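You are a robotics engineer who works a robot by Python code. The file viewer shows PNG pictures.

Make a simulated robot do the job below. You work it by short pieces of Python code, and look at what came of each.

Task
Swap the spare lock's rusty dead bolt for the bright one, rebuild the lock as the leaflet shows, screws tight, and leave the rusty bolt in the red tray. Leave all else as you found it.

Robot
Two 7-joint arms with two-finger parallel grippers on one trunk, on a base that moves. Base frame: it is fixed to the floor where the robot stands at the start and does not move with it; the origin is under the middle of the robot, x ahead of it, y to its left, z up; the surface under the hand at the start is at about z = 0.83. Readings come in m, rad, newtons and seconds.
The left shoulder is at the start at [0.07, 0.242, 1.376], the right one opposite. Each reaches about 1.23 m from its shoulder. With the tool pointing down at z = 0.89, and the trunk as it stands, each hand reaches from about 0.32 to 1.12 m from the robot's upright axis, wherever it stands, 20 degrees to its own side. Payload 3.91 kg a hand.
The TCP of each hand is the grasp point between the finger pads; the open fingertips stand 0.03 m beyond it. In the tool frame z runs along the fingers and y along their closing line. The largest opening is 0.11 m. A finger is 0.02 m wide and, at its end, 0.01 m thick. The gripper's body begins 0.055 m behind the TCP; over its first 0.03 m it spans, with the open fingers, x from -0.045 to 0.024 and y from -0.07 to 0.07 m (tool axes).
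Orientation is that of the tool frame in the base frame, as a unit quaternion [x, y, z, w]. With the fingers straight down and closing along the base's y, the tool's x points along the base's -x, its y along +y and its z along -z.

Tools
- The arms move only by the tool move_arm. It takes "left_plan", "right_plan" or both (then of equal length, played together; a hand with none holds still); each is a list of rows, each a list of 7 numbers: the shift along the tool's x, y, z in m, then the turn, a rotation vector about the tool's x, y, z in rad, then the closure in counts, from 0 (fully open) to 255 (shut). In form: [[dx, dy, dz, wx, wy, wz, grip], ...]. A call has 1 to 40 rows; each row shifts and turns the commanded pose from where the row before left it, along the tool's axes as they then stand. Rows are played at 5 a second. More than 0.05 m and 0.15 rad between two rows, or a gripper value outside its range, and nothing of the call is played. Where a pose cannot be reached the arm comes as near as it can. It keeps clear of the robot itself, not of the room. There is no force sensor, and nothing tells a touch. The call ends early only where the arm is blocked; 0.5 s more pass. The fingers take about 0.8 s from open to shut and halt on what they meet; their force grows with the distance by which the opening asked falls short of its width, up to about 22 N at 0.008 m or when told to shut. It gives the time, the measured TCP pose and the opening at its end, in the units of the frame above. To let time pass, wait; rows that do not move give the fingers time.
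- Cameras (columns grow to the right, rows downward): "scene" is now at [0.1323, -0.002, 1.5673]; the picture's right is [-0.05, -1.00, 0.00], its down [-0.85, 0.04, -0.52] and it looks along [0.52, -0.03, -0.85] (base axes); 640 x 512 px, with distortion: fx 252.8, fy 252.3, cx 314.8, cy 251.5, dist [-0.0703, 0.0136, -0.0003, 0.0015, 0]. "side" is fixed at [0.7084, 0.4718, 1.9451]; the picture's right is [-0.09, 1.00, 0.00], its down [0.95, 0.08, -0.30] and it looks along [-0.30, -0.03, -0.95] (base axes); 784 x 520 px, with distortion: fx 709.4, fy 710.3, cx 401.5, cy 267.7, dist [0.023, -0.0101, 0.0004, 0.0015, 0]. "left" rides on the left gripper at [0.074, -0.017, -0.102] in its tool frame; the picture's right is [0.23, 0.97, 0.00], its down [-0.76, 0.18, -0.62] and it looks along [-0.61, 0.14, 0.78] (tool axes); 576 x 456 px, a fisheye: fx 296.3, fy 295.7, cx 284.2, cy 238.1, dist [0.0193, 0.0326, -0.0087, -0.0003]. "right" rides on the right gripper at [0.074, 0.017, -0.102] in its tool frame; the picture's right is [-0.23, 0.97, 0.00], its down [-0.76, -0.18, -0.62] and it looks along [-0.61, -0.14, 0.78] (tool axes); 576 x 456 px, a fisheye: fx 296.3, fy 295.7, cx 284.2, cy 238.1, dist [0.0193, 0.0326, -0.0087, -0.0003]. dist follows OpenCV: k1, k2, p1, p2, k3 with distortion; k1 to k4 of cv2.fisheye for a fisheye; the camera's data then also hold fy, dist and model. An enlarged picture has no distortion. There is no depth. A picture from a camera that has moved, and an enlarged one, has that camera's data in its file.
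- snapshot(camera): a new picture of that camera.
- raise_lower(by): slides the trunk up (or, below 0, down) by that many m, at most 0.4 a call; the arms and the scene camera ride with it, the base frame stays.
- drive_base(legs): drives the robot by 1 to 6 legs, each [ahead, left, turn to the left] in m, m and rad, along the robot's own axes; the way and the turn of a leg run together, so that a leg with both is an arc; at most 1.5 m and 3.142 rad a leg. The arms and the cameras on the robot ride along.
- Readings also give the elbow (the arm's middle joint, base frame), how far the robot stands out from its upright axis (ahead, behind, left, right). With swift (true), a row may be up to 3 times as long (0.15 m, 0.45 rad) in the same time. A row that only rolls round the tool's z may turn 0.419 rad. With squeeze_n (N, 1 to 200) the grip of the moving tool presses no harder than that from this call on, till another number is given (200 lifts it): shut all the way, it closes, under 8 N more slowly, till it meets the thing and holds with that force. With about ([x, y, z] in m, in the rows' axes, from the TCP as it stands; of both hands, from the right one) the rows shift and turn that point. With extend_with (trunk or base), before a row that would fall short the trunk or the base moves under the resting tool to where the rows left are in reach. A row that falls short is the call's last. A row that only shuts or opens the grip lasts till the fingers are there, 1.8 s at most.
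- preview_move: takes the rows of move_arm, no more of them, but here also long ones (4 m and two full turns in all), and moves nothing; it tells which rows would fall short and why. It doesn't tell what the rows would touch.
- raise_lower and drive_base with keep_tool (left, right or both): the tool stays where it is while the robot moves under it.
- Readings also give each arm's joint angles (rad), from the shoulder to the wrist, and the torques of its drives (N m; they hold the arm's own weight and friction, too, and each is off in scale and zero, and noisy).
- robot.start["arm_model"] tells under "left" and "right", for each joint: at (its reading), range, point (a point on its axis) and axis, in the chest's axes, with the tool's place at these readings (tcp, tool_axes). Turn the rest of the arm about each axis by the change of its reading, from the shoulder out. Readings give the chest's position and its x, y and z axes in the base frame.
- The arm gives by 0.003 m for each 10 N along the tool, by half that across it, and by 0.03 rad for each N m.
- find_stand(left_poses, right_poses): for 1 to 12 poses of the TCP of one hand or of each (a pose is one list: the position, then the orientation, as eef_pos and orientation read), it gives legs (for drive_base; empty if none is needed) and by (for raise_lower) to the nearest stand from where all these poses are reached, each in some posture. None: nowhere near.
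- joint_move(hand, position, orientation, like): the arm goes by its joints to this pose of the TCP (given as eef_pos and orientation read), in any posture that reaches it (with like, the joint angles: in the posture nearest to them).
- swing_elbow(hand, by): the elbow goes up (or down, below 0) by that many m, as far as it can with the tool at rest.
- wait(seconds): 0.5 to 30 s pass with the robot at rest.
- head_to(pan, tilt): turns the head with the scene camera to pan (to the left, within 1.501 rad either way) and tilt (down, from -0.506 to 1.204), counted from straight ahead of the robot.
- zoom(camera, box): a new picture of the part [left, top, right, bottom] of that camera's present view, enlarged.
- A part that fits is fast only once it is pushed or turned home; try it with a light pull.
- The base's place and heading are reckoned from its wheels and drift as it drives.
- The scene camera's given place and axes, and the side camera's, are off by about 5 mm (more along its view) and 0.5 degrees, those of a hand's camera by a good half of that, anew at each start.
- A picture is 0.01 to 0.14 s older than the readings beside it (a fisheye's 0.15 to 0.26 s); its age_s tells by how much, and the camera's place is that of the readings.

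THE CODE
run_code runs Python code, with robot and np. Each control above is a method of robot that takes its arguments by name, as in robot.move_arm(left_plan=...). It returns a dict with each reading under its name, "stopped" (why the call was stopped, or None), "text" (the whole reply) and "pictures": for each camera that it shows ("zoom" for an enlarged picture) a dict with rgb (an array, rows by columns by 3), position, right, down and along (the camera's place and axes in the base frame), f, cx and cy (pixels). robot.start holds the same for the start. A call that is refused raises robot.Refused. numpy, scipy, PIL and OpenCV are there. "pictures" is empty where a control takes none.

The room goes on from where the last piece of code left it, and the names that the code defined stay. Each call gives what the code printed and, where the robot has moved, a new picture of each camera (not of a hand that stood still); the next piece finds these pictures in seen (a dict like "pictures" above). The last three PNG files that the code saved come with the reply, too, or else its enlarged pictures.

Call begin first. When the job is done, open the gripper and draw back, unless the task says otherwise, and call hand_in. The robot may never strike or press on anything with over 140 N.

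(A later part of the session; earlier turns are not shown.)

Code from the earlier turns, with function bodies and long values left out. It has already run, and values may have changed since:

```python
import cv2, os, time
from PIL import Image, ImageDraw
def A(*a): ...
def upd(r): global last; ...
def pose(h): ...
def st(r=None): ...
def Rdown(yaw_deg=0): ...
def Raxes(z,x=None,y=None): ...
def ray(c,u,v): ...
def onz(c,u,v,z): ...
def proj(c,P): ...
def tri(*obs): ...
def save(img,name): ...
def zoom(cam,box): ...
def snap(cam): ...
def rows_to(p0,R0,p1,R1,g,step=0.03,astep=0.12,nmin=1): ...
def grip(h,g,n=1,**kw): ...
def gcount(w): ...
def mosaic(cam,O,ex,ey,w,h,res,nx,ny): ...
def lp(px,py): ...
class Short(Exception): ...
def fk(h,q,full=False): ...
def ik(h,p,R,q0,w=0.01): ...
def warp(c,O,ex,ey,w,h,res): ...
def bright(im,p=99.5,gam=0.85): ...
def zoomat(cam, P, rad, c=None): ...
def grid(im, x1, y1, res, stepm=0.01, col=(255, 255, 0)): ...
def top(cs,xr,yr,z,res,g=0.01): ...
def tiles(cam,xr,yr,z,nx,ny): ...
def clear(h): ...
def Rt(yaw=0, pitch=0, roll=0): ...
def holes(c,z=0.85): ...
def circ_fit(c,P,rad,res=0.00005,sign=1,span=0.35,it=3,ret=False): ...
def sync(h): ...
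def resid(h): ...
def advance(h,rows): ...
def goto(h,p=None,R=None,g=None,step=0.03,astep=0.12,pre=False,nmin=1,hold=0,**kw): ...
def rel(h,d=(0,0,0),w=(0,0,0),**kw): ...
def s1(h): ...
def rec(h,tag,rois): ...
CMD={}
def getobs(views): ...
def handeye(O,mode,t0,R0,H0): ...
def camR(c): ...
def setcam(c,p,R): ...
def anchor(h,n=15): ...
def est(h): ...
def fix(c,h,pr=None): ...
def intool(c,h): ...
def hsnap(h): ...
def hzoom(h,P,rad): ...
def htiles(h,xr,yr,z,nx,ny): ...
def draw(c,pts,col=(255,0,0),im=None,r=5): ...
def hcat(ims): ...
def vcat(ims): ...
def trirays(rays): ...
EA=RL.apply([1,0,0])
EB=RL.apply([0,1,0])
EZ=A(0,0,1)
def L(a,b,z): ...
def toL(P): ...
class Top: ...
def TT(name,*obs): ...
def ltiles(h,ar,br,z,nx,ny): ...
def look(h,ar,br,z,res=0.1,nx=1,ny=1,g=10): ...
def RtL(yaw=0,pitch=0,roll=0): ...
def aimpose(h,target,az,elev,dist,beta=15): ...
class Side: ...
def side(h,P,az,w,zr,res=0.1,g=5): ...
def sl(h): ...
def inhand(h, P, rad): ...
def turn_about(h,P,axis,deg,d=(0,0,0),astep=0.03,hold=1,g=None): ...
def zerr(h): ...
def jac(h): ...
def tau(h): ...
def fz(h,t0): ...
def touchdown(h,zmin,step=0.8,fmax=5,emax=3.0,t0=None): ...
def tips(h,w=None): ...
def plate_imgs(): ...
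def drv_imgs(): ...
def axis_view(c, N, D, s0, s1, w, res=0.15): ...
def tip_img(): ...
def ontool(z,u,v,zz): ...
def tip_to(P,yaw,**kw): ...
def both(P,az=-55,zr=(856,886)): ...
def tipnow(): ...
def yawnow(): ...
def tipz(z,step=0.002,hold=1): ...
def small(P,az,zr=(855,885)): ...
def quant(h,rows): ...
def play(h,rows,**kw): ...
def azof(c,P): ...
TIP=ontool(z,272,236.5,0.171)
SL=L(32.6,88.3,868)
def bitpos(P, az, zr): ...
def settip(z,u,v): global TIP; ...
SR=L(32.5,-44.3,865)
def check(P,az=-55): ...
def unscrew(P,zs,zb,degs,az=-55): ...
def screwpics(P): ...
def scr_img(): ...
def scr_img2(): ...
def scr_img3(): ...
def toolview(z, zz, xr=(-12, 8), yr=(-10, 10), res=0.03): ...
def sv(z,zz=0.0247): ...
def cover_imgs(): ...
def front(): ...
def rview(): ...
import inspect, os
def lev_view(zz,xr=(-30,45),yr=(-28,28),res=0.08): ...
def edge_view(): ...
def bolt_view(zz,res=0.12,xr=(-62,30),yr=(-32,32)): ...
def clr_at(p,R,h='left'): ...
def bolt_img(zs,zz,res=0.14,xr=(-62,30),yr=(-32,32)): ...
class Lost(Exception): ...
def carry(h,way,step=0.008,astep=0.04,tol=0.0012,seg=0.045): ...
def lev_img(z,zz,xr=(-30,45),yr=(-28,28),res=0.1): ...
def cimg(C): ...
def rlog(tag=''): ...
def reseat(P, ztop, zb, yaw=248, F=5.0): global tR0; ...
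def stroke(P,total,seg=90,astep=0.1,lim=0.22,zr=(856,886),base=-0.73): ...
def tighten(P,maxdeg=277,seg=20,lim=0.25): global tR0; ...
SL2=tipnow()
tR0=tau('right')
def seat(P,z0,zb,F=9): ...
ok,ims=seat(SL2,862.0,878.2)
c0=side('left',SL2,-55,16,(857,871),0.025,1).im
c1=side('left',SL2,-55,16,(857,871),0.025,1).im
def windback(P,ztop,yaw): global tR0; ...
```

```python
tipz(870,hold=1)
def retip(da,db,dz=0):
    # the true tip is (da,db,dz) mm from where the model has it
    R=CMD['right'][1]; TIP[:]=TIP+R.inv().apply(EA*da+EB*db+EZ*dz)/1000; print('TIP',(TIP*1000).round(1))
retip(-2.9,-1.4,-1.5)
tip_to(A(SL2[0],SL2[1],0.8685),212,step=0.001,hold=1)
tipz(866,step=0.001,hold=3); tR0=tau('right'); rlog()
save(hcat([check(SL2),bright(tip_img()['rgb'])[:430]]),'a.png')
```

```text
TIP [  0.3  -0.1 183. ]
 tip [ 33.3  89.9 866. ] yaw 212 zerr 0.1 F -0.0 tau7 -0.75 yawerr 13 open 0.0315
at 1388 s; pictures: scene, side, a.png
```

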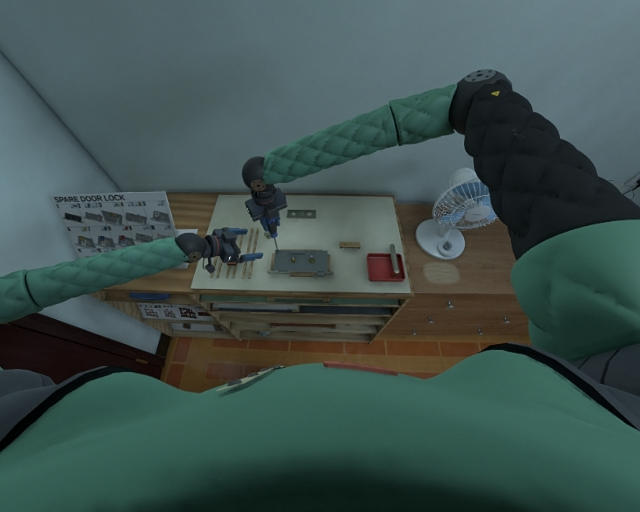

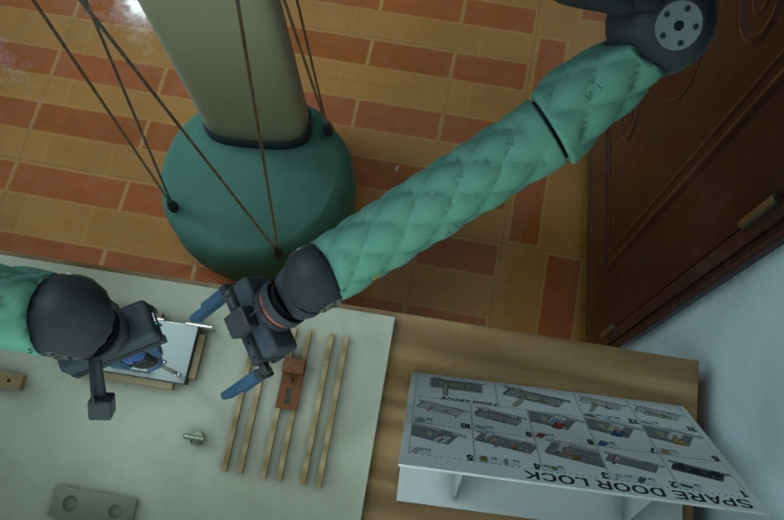

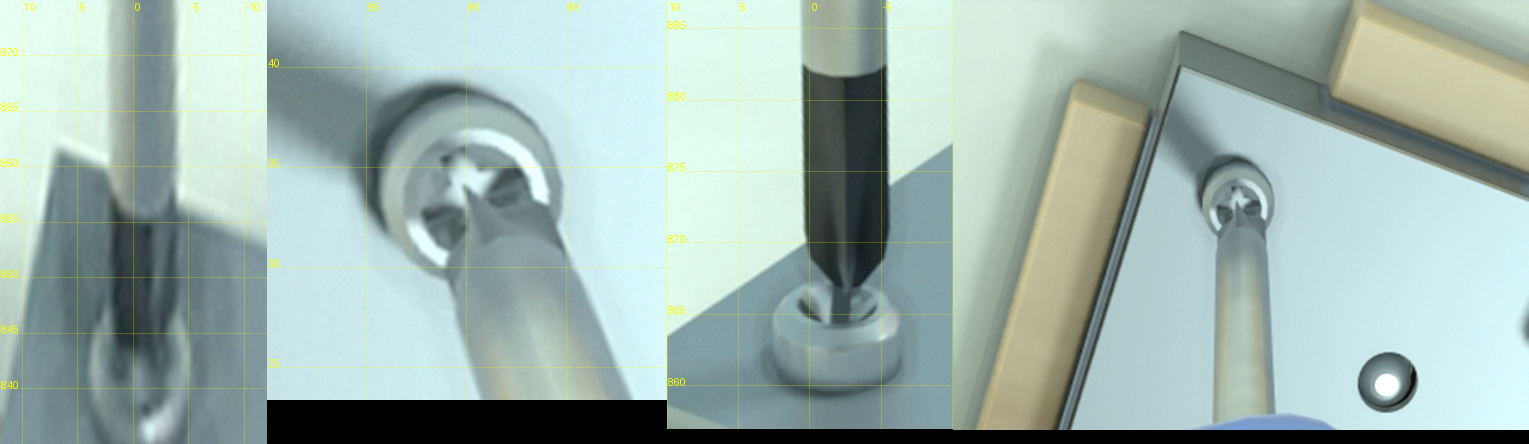

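```python
retip(-0.5,0)
tip_to(A(SL2[0],SL2[1],0.866),204,step=0.001,hold=2); tR0=tau('right')
ok,ims=seat(SL2,861.5,877.2,F=10)
def tighten(P,maxdeg=120,seg=10,lim=0.25):
    base=tau('right')[6]; ims=[]; done=0; hist=[-0.74,-0.74,base]
    while done<maxdeg-1:
        s=min(seg,maxdeg-done)
        turn_about('right',tipnow(),EZ,-s,astep=0.06,hold=2); done+=s; rlog('%d'%done)
        t=tau('right')[6]; ims.append(small(P,-55,(858,882)))
        if abs(t-np.median(hist))>lim: print('torque',t-np.median(hist)); return ims,True
        hist.append(t)
    return ims,False
if ok:
    ims2,hit=tighten(SL2)
    save(vcat([hcat(ims+ims2[:6])]+([hcat(ims2[6:13])] if len(ims2)>6 else [])),'a.png')
else: save(hcat(ims),'a.png')
```

```text
TIP [ -0.1  -0.4 183. ]
seat tip [ 33.3  89.9 857.9] yaw 204 zerr 3.5 F 10.3 tau7 -0.77 yawerr 16 open 0.0315
bit (np.float64(-1.7100000000000009), np.float64(877.47)) expect 877.2
10 tip [ 33.3  89.9 857.9] yaw 194 zerr 3.5 F 9.2 tau7 -0.69 yawerr 13 open 0.0315
20 tip [ 33.2  90.  857.9] yaw 184 zerr 3.4 F 12.0 tau7 -0.73 yawerr 16 open 0.0315
30 tip [ 33.2  90.  857.9] yaw 174 zerr 4.0 F 12.7 tau7 -0.67 yawerr 13 open 0.0315
40 tip [ 33.2  90.  857.9] yaw 164 zerr 4.0 F 11.3 tau7 -0.75 yawerr 12 open 0.0315
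50 tip [ 33.2  90.  857.9] yaw 154 zerr 4.0 F 7.7 tau7 -0.70 yawerr 7 open 0.0315
60 tip [ 33.2  90.1 857.9] yaw 144 zerr 4.0 F 12.2 tau7 -0.69 yawerr 14 open 0.0315
70 tip [ 33.2  90.1 857.9] yaw 134 zerr 4.0 F 9.9 tau7 -0.64 yawerr 13 open 0.0315
80 tip [ 33.2  90.2 857.9] yaw 124 zerr 2.6 F 7.8 tau7 -0.73 yawerr 17 open 0.0315
90 tip [ 33.2  90.2 857.9] yaw 114 zerr 2.6 F 10.6 tau7 -0.70 yawerr 16 open 0.0315
100 tip [ 33.2  90.2 857.9] yaw 104 zerr 2.5 F 9.4 tau7 -0.69 yawerr 15 open 0.0315
110 tip [ 33.2  90.3 857.9] yaw 94 zerr 2.5 F 9.3 tau7 -0.68 yawerr 17 open 0.0315
120 tip [ 33.2  90.3 857.9] yaw 84 zerr 2.5 F 10.2 tau7 -0.61 yawerr 20 open 0.0315
at 1407 s; pictures: scene, right, side, a.png
```

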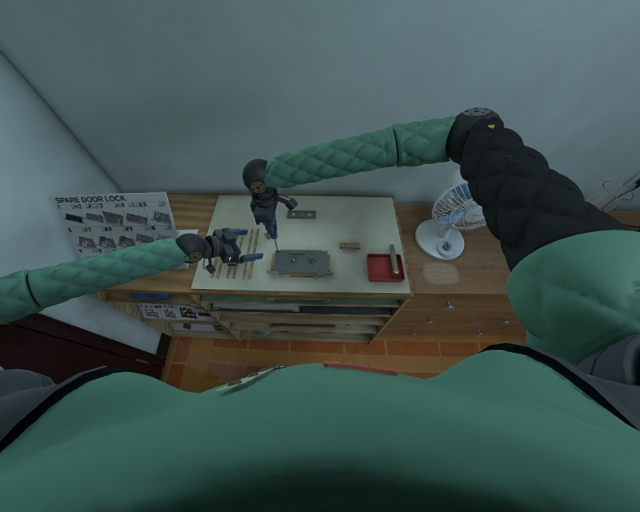

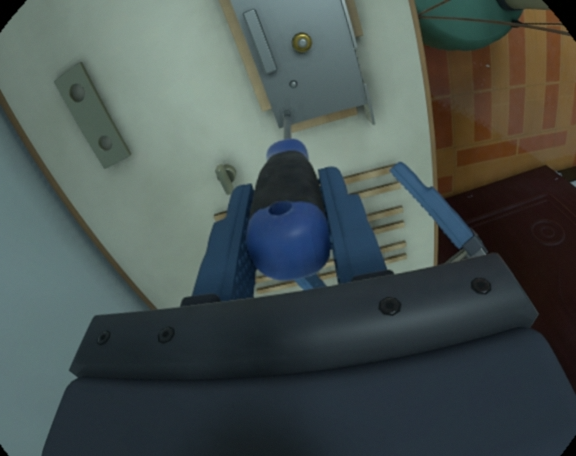

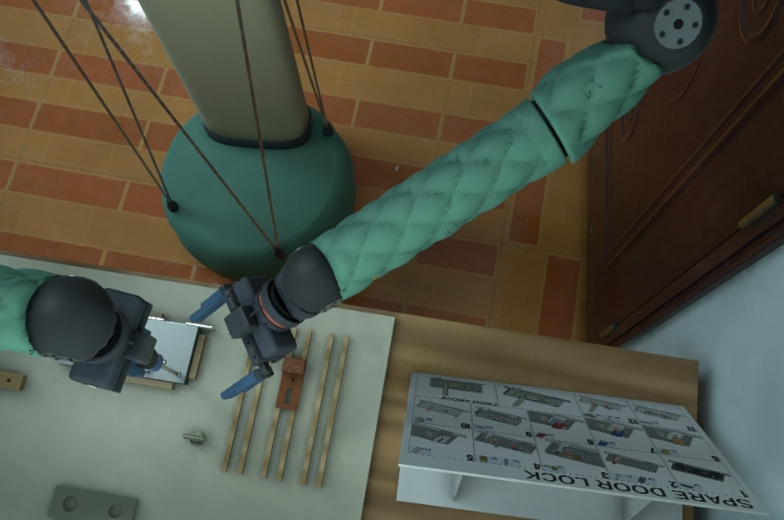

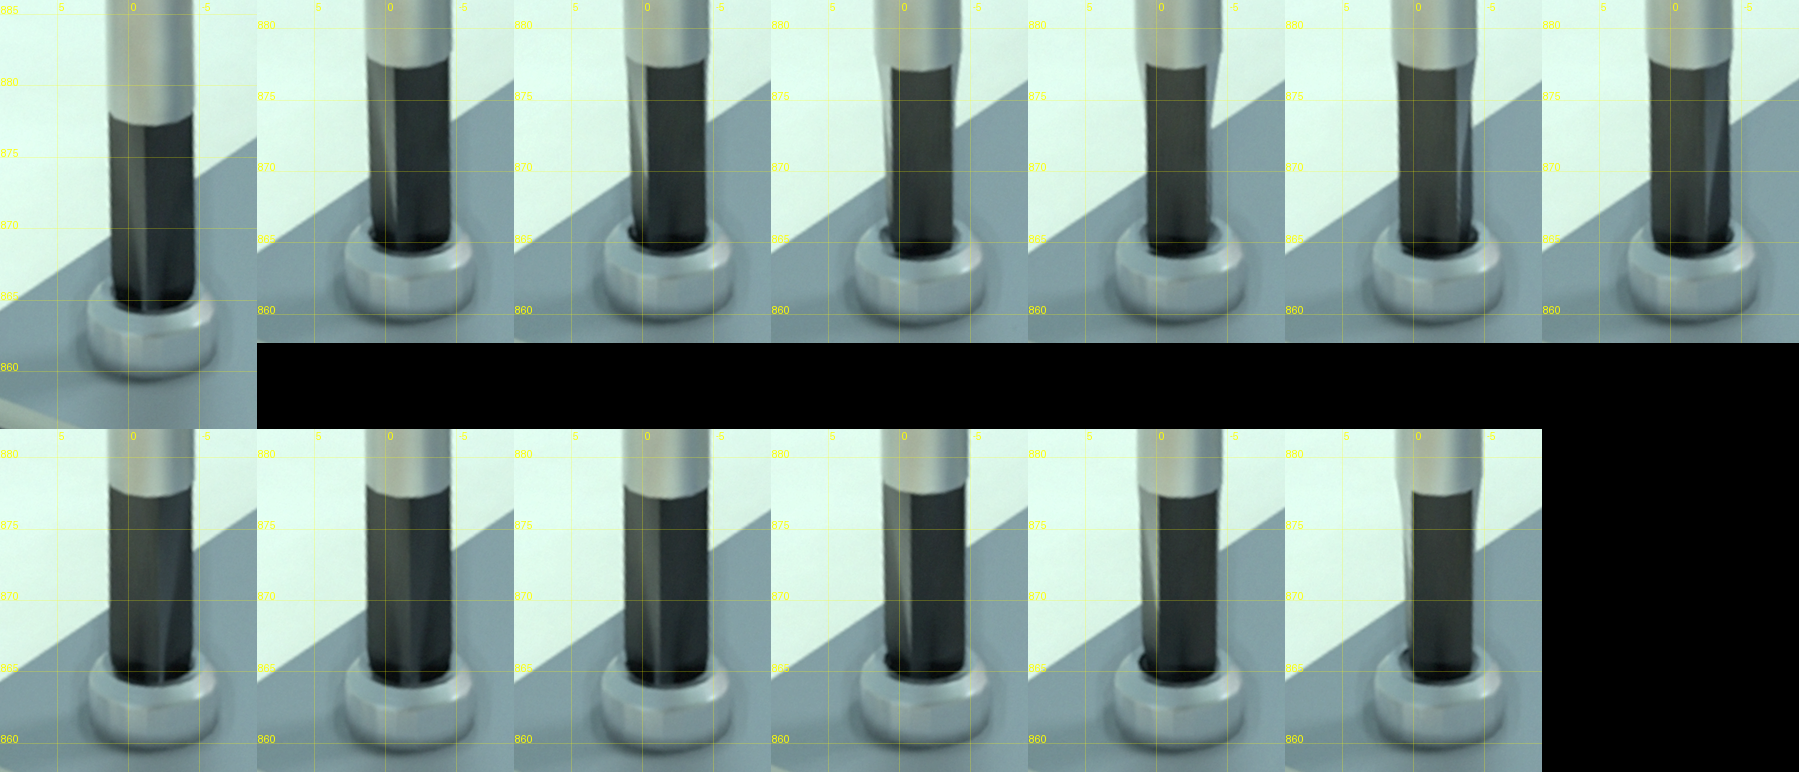

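```python
c2=side('left',SL2,-55,16,(857,871),0.025,1).im
for k in range(4):
    turn_about('right',tipnow(),EZ,-10,astep=0.06,hold=2); rlog()
    if abs(tau('right')[6]+0.74)>0.3: break
c3=side('left',SL2,-55,16,(857,871),0.025,1).im
save(hcat([c1,c2,c3]),'a.png')
save(bright(tip_img()['rgb']),'b.png')
```

```text
tip [ 33.3  90.3 857.9] yaw 74 zerr 2.5 F 9.2 tau7 -0.63 yawerr 21 open 0.0315
 tip [ 33.3  90.3 857.9] yaw 64 zerr 3.5 F 8.4 tau7 -0.63 yawerr 18 open 0.0315
 tip [ 33.3  90.3 857.9] yaw 54 zerr 3.5 F 8.8 tau7 -0.59 yawerr 23 open 0.0315
 tip [ 33.4  90.3 857.9] yaw 44 zerr 2.5 F 9.2 tau7 -0.44 yawerr 16 open 0.0315
at 1412 s; pictures: scene, right, side, a.png, b.png
```

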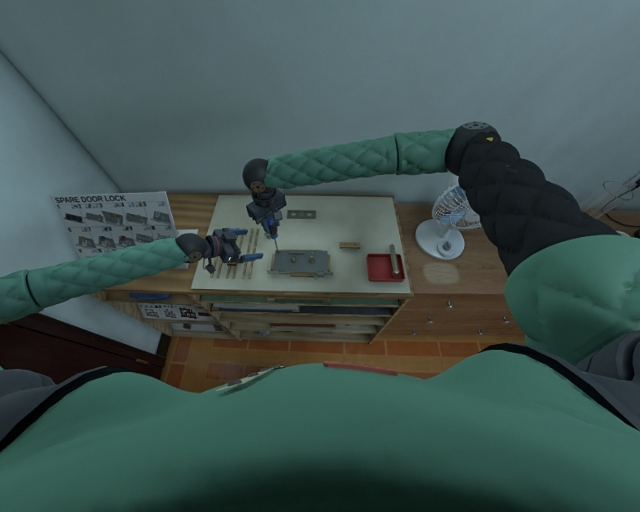

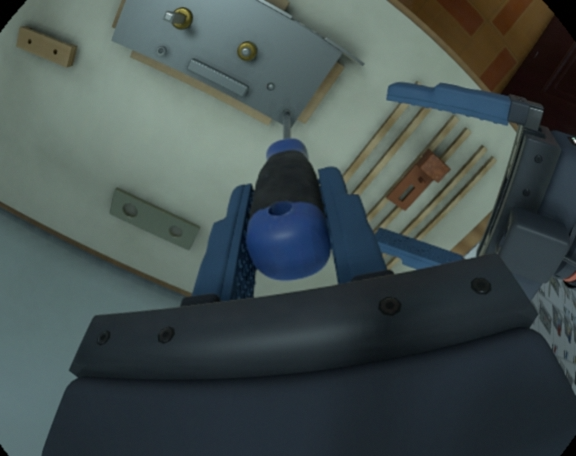

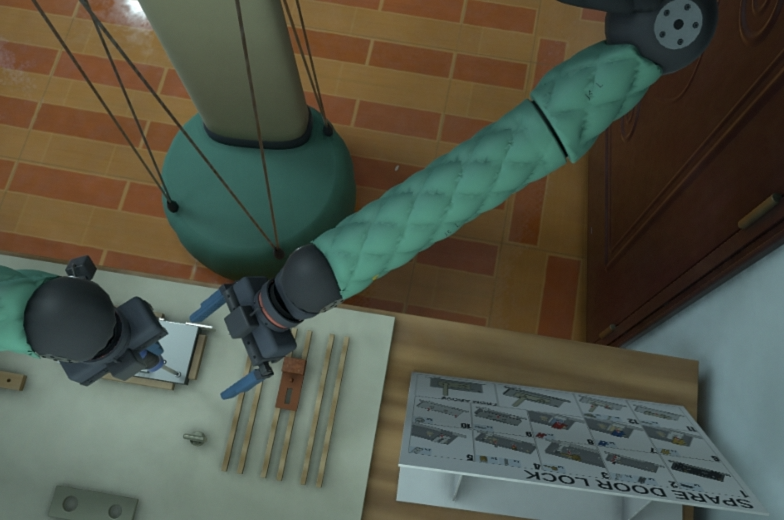

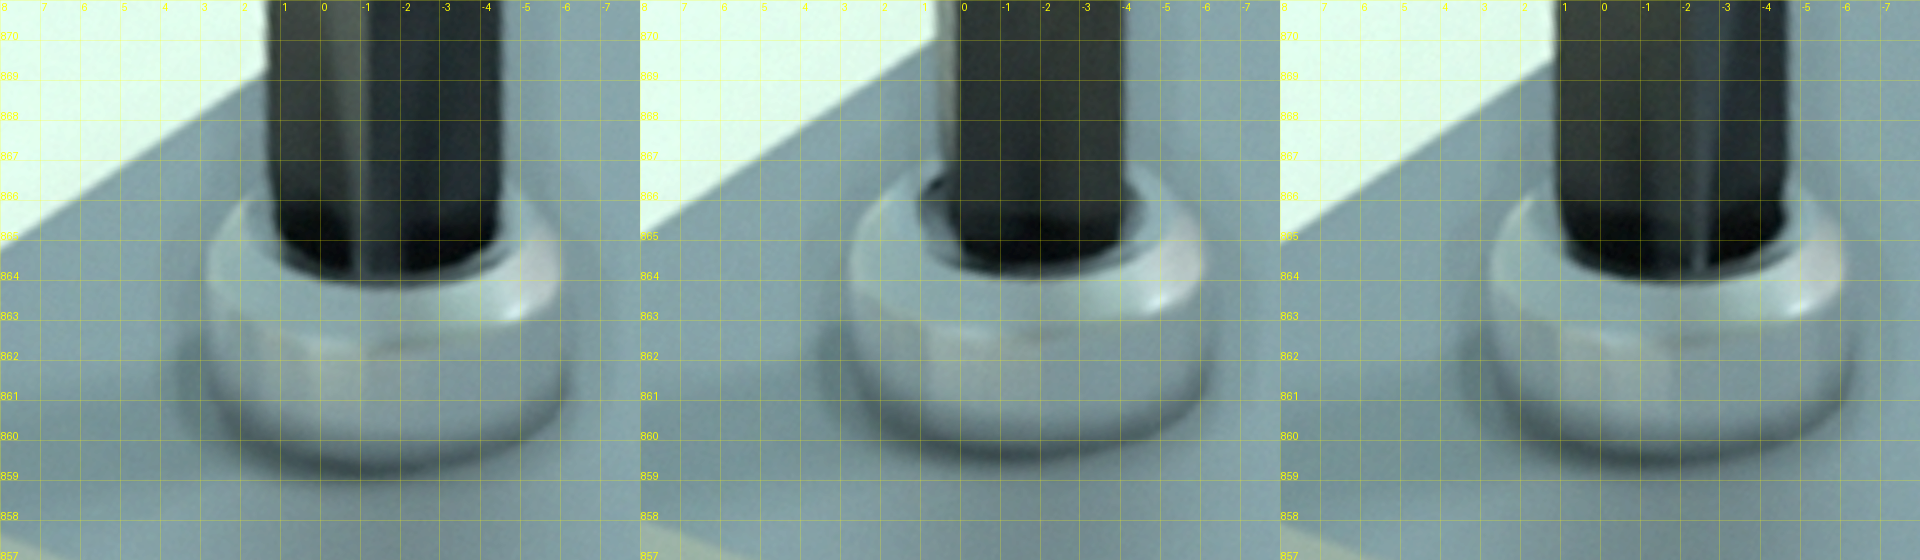

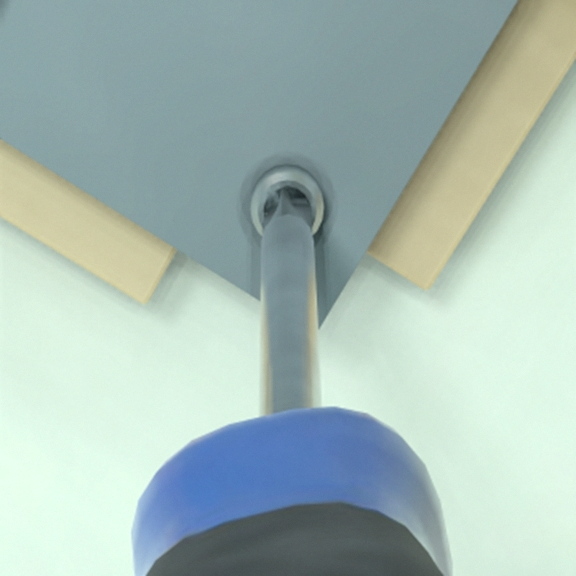

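```python
def t7(n=3):
    v=[tau('right')[6]]
    for i in range(n-1):
        upd(robot.wait(seconds=0.5)); v.append(tau('right')[6])
    return np.array(v)
print(t7(4))
tipz(856.7,hold=1)
ims=[]; tp=[]
for k in range(6):
    turn_about('right',tipnow(),EZ,-5,astep=0.045,hold=2); v=t7(); rlog(); print('   ',v,'%.2f'%(v.mean()+0.74))
    ims.append(small(SL2,-55,(858,882))); tp.append(bright(tip_img()['rgb'])[130:,150:450])
    if v.mean()+0.74>0.5: break
save(vcat([hcat(ims),hcat(tp)]),'a.png')
```

```text
[-0.44 -0.61 -0.71 -0.66]
 tip [ 33.3  90.3 856.7] yaw 39 zerr 3.7 F 11.6 tau7 -0.67 yawerr 17 open 0.0315
    [-0.57 -0.66 -0.67] 0.11
 tip [ 33.3  90.3 856.7] yaw 34 zerr 5.2 F 11.1 tau7 -0.73 yawerr 18 open 0.0315
    [-0.68 -0.62 -0.73] 0.06
 tip [ 33.3  90.3 856.7] yaw 29 zerr 4.6 F 11.6 tau7 -0.56 yawerr 19 open 0.0315
    [-0.64 -0.65 -0.56] 0.12
 tip [ 33.3  90.2 856.7] yaw 24 zerr 4.6 F 13.9 tau7 -0.69 yawerr 18 open 0.0315
    [-0.56 -0.79 -0.69] 0.06
 tip [ 33.2  90.2 856.7] yaw 19 zerr 4.6 F 13.7 tau7 -0.50 yawerr 22 open 0.0315
    [-0.59 -0.61 -0.5 ] 0.17
 tip [ 33.2  90.2 856.7] yaw 14 zerr 4.6 F 12.7 tau7 -0.70 yawerr 21 open 0.0315
    [-0.44 -0.54 -0.7 ] 0.18
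at 1426 s; pictures: scene, right, side, a.png
```

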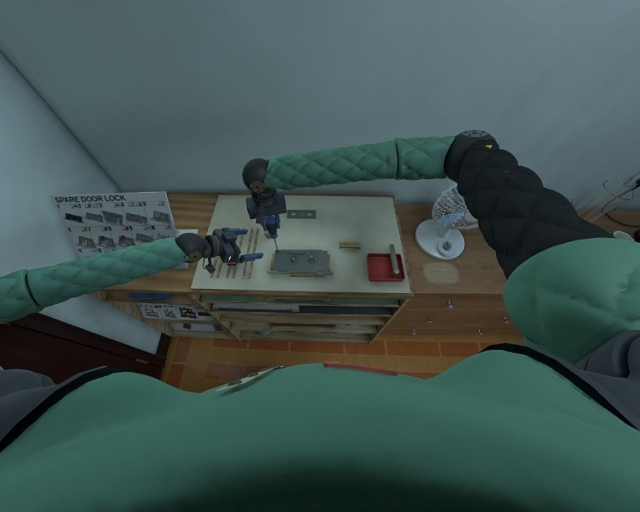

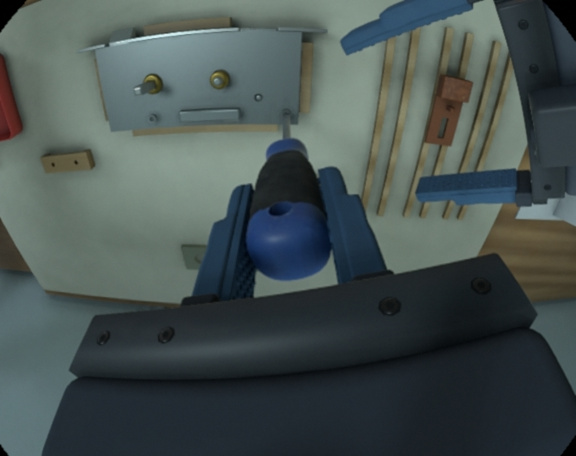

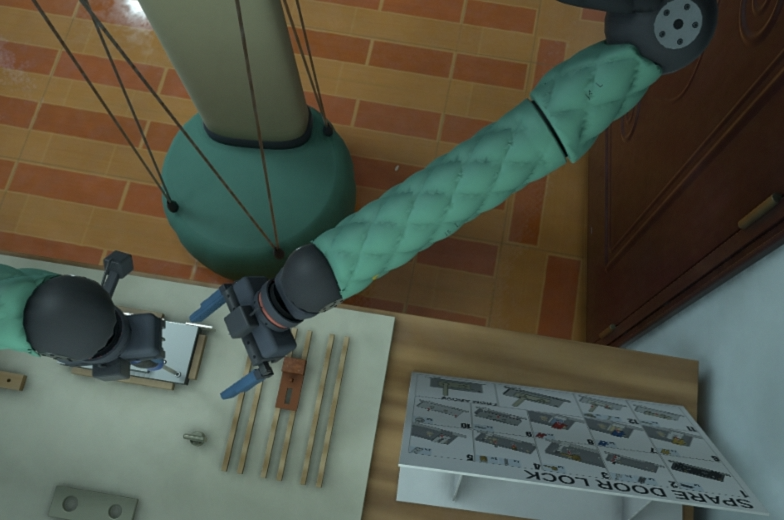

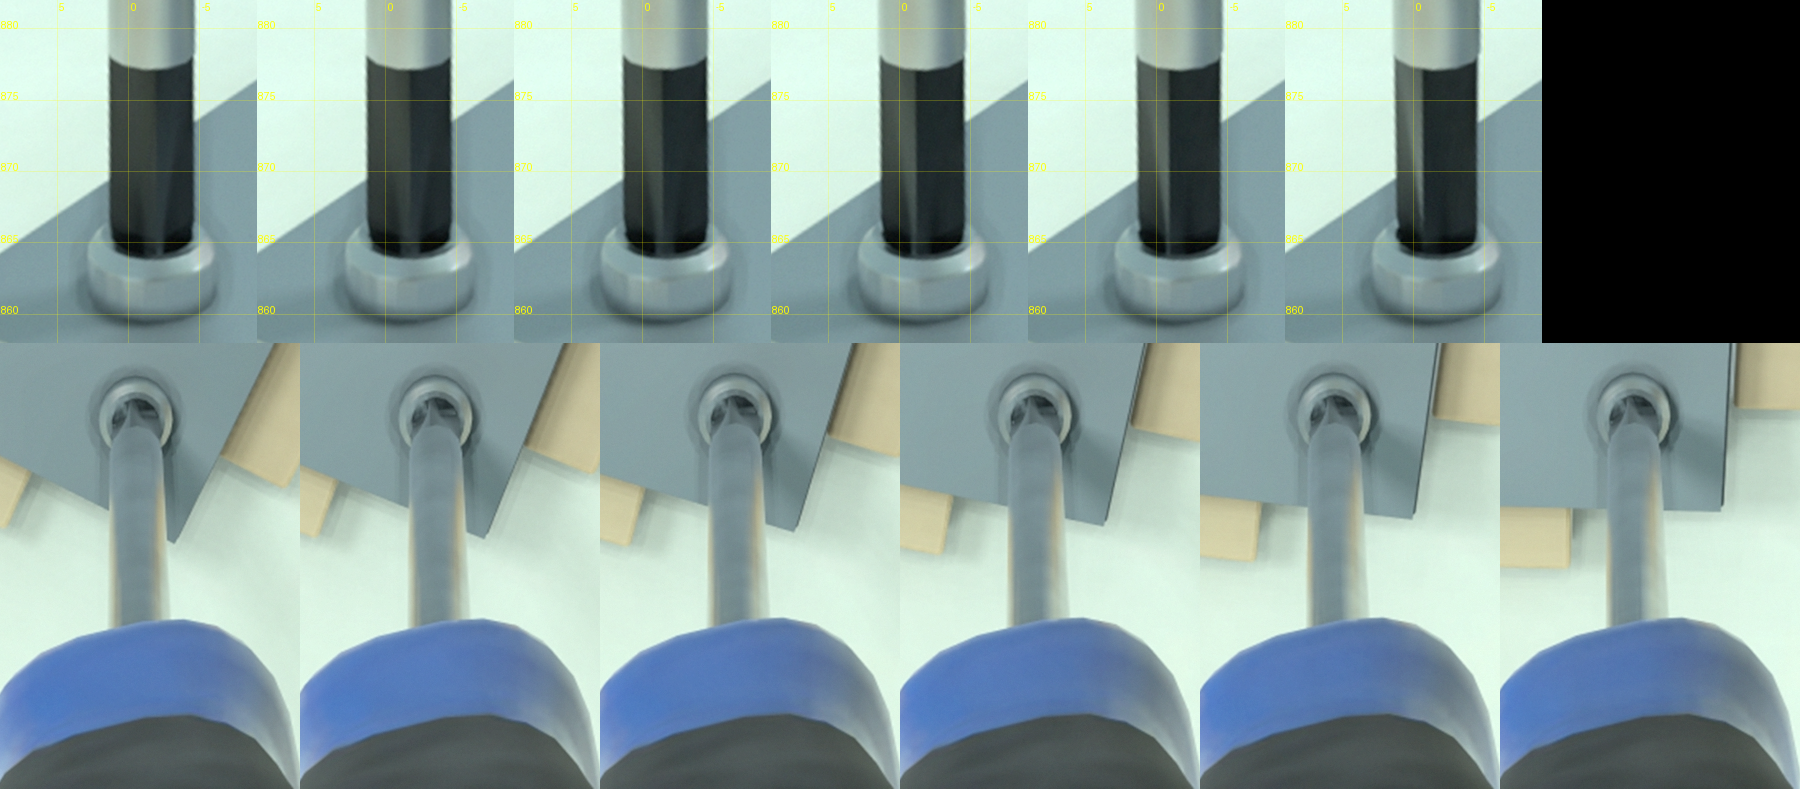

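```python
ims=[]; tp=[]
for k in range(7):
    turn_about('right',tipnow(),EZ,-10,astep=0.06,hold=2); v=t7(5); rlog(); print('   ',v,'%.2f'%(v.mean()+0.74))
    ims.append(small(SL2,-55,(858,882))); tp.append(bright(tip_img()['rgb'])[130:,160:417])
    if v.mean()+0.74>0.4: break
save(vcat([hcat(ims),hcat(tp)]),'a.png')
```

```text
tip [ 33.2  90.2 856.7] yaw 4 zerr 4.6 F 11.3 tau7 -0.66 yawerr 15 open 0.0315
    [-0.72 -0.59 -0.7  -0.57 -0.66] 0.09
 tip [ 33.3  90.1 856.7] yaw -6 zerr 4.6 F 11.1 tau7 -0.65 yawerr 18 open 0.0315
    [-0.64 -0.68 -0.75 -0.57 -0.65] 0.08
 tip [ 33.3  90.1 856.7] yaw -16 zerr 4.6 F 10.8 tau7 -0.63 yawerr 24 open 0.0315
    [-0.35 -0.64 -0.6  -0.62 -0.63] 0.17
 tip [ 33.3  90.1 856.7] yaw -26 zerr 4.6 F 14.4 tau7 -0.63 yawerr 22 open 0.0315
    [-0.43 -0.67 -0.62 -0.62 -0.63] 0.15
 tip [ 33.3  90.1 856.7] yaw -36 zerr 4.6 F 13.6 tau7 -0.68 yawerr 19 open 0.0315
    [-0.43 -0.45 -0.63 -0.61 -0.68] 0.18
 tip [ 33.3  90.  856.7] yaw -47 zerr 4.6 F 13.3 tau7 -0.52 yawerr 21 open 0.0315
    [-0.28 -0.6  -0.55 -0.41 -0.52] 0.27
 tip [ 33.3  90.  856.7] yaw -57 zerr 4.5 F 14.2 tau7 -0.65 yawerr 20 open 0.0315
    [-0.41 -0.69 -0.53 -0.59 -0.65] 0.17
at 1448 s; pictures: scene, right, side, a.png
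```

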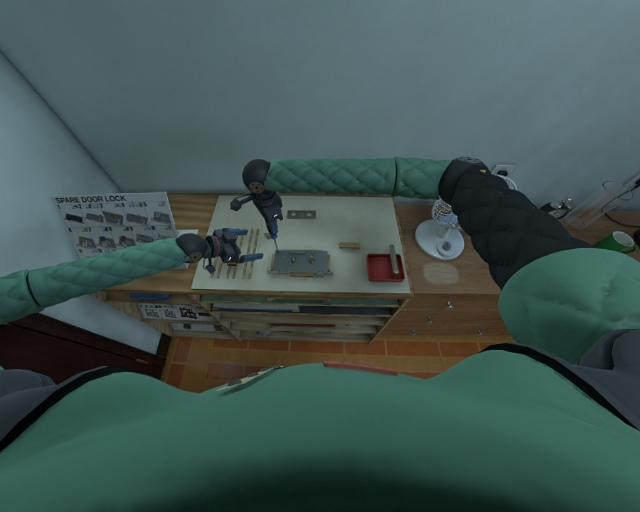

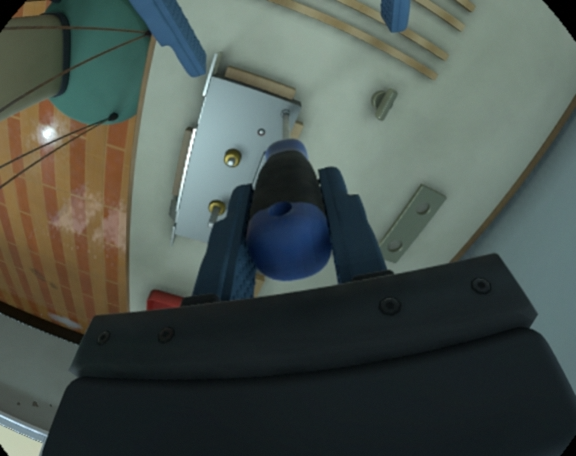

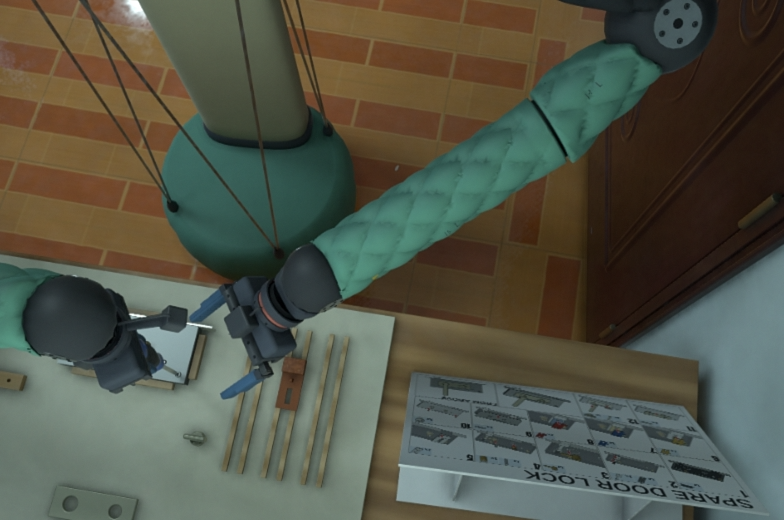

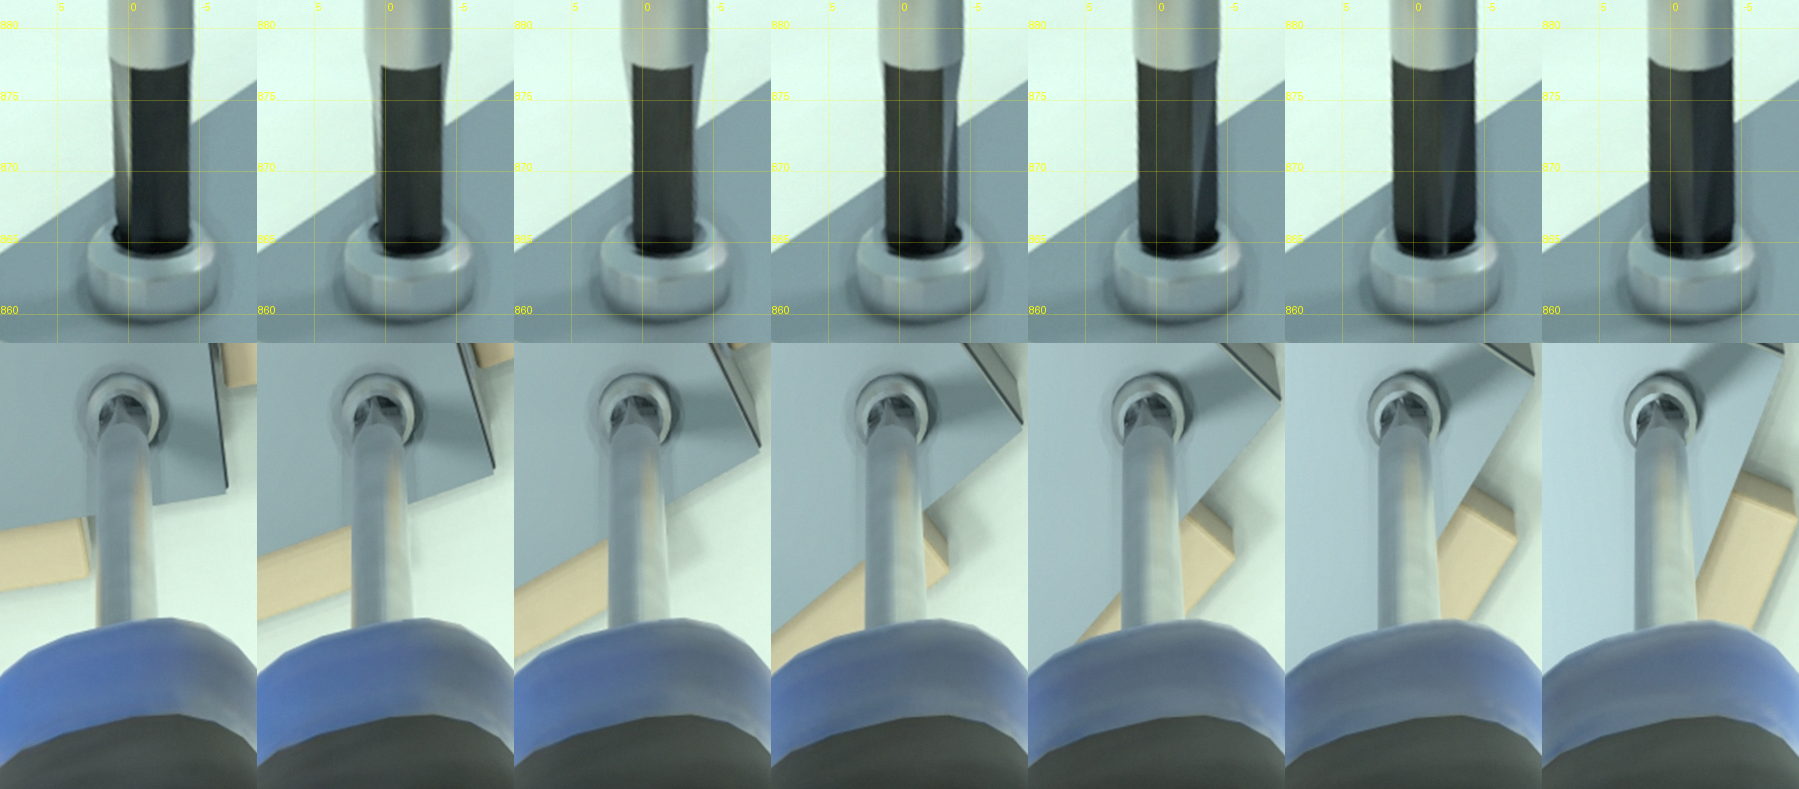

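```python
fs=sorted(os.listdir('/workdir/runs/start0/pics')); print(len(fs)); print(fs[:20], fs[-20:])
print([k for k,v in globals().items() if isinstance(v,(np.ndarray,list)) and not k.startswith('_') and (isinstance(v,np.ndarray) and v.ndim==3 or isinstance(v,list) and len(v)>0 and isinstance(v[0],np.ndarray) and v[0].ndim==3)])
```

```text
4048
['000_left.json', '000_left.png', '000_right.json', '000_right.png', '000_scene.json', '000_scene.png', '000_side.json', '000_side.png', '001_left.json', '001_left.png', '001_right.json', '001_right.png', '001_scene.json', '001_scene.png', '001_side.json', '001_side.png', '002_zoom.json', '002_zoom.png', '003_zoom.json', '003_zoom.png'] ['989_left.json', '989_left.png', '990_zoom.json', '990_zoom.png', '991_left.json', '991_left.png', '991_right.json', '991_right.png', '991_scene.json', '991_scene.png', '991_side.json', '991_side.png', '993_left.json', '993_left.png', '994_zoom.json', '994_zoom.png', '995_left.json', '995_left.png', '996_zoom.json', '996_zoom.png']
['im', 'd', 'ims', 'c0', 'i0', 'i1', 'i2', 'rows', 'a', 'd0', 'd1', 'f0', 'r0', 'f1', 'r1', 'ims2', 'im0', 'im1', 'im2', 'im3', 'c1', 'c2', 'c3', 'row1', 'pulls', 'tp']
at 1448 s; pictures: none, as the robot has not moved
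```

```python
import json,glob
D='/workdir/runs/start0/pics/'
zs_=sorted(glob.glob(D+'*_zoom.json'),key=lambda f:int(os.path.basename(f).split('_')[0]))
print(len(zs_)); print(open(zs_[-1]).read())
sel=[]
for f in zs_:
    j=json.load(open(f)); pos=j.get('position')
    if pos is None: continue
    q=toL(np.array(pos))
    if q[0]<-60 and 940<q[2]<1000 and q[1]>100: sel.append((int(os.path.basename(f).split('_')[0]),q.round(0).tolist(),round(j['f'])))
print(len(sel)); print(sel[:90])
```

```text
743
{"position": [0.544, 0.1877, 1.1464], "right": [0.9568, 0.2906, -0.0023], "down": [0.2271, -0.7428, 0.6298], "along": [0.1814, -0.6031, -0.7768], "f": 2148.7, "cx": 266.2, "cy": 1159.5, "age_s": 0.171}
169
[(619, [-91.0, 273.0, 968.0], 1563), (626, [-91.0, 273.0, 968.0], 1971), (633, [-91.0, 273.0, 969.0], 2149), (639, [-91.0, 273.0, 969.0], 2149), (654, [-91.0, 273.0, 969.0], 2149), (665, [-91.0, 273.0, 969.0], 2149), (675, [-91.0, 273.0, 969.0], 2149), (682, [-91.0, 273.0, 969.0], 2149), (690, [-91.0, 273.0, 969.0], 2149), (694, [-91.0, 273.0, 969.0], 2149), (698, [-91.0, 273.0, 969.0], 2149), (701, [-91.0, 273.0, 969.0], 2149), (704, [-91.0, 273.0, 969.0], 2149), (707, [-91.0, 273.0, 969.0], 2149), (711, [-91.0, 273.0, 969.0], 2149), (714, [-91.0, 273.0, 969.0], 2149), (717, [-91.0, 273.0, 969.0], 2149), (720, [-91.0, 273.0, 969.0], 2149), (724, [-91.0, 273.0, 969.0], 2149), (727, [-91.0, 273.0, 969.0], 2149), (730, [-91.0, 273.0, 969.0], 2149), (734, [-91.0, 273.0, 969.0], 2149), (738, [-91.0, 273.0, 969.0], 2149), (741, [-91.0, 273.0, 969.0], 2149), (744, [-91.0, 272.0, 969.0], 2149), (747, [-91.0, 273.0, 969.0], 2149), (751, [-91.0, 273.0, 969.0], 2149), (754, [-91.0, 273.0, 969.0], 2149), (757, [-91.0, 273.0, 969.0], 2149), (760, [-91.0, 273.0, 969.0], 2149), (764, [-91.0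, 273.0, 969.0], 2149), (767, [-91.0, 273.0, 969.0], 2149), (770, [-90.0, 271.0, 971.0], 2149), (785, [-90.0, 271.0, 970.0], 2149), (797, [-90.0, 272.0, 970.0], 2149), (802, [-90.0, 271.0, 970.0], 2149), (804, [-90.0, 271.0, 970.0], 2149), (807, [-91.0, 271.0, 971.0], 2149), (810, [-90.0, 272.0, 970.0], 2149), (813, [-90.0, 272.0, 971.0], 2149), (820, [-90.0, 272.0, 970.0], 2149), (824, [-90.0, 271.0, 971.0], 2149), (827, [-91.0, 272.0, 971.0], 2149), (830, [-90.0, 272.0, 970.0], 2149), (834, [-90.0, 271.0, 970.0], 2149), (837, [-90.0, 272.0, 971.0], 2149), (839, [-90.0, 272.0, 971.0], 2149), (849, [-90.0, 138.0, 969.0], 2149), (860, [-90.0, 138.0, 969.0], 2149), (865, [-90.0, 138.0, 970.0], 2149), (870, [-89.0, 138.0, 969.0], 2149), (876, [-89.0, 138.0, 969.0], 2149), (881, [-90.0, 139.0, 969.0], 2149), (887, [-89.0, 139.0, 969.0], 2149), (890, [-89.0, 138.0, 969.0], 2149), (896, [-89.0, 138.0, 969.0], 2149), (899, [-89.0, 138.0, 969.0], 2149), (905, [-89.0, 138.0, 969.0], 2149), (908, [-89.0, 139.0, 969.0], 2149), (914, [-89.0, 138.0, 969.0], 2149), (917, [-90.0, 139.0, 969.0], 2149), (923, [-89.0, 139.0, 969.0], 2149), (929, [-89.0, 139.0, 969.0], 2149), (934, [-90.0, 139.0, 969.0], 2149), (941, [-89.0, 138.0, 969.0], 2149), (944, [-89.0, 139.0, 969.0], 2149), (951, [-89.0, 139.0, 969.0], 2149), (956, [-89.0, 139.0, 969.0], 2149), (962, [-89.0, 138.0, 969.0], 2149), (968, [-89.0, 138.0, 969.0], 2149), (1360, [-63.0, 132.0, 971.0], 968), (1364, [-62.0, 132.0, 972.0], 968), (1422, [-74.0, 243.0, 992.0], 1220), (1424, [-74.0, 243.0, 992.0], 1412), (1434, [-76.0, 243.0, 979.0], 1113), (1436, [-76.0, 243.0, 979.0], 1306), (1611, [-64.0, 131.0, 984.0], 1028), (1617, [-62.0, 133.0, 976.0], 968), (2061, [-90.0, 272.0, 969.0], 2149), (2069, [-90.0, 272.0, 970.0], 2149), (2077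, [-90.0, 272.0, 970.0], 2149), (2088, [-90.0, 272.0, 970.0], 2149), (2099, [-90.0, 272.0, 969.0], 2149), (2104, [-89.0, 272.0, 971.0], 2149), (2107, [-89.0, 272.0, 971.0], 2149), (2110, [-90.0, 272.0, 971.0], 2149), (2116, [-90.0, 272.0, 971.0], 2149), (2120, [-90.0, 272.0, 971.0], 2149), (2129, [-89.0, 272.0, 971.0], 2149), (2135, [-89.0, 272.0, 971.0], 2149)]
at 1448 s; pictures: none, as the robot has not moved
```

```python
def loadpic(n):
    j=json.load(open(D+'%03d_zoom.json'%n)); j={k:(np.array(v) if isinstance(v,list) else v) for k,v in j.items()}
    j['rgb']=np.array(Image.open(D+'%03d_zoom.png'%n).convert('RGB')); return j
def strip(ns,P):
    out=[]
    for n in ns:
        s=Side(loadpic(n),P,-55,18,(855,882),0.075,5); im=np.ascontiguousarray(s.im); cv2.putText(im,str(n),(30,25),0,0.6,(255,0,0),2); out.append(im)
    return hcat(out)
nl=[n for n,q,f in sel if 630<n<770]; nr=[n for n,q,f in sel if 845<n<970]
save(vcat([strip(nl[:8],SL),strip(nl[8:16],SL),strip(nl[16:24],SL)]),'a.png')
save(vcat([strip(nr[:8],SR),strip(nr[8:16],SR),strip(nr[16:24],SR)]),'b.png')
```

```text
at 1448 s; pictures: a.png, b.png
```

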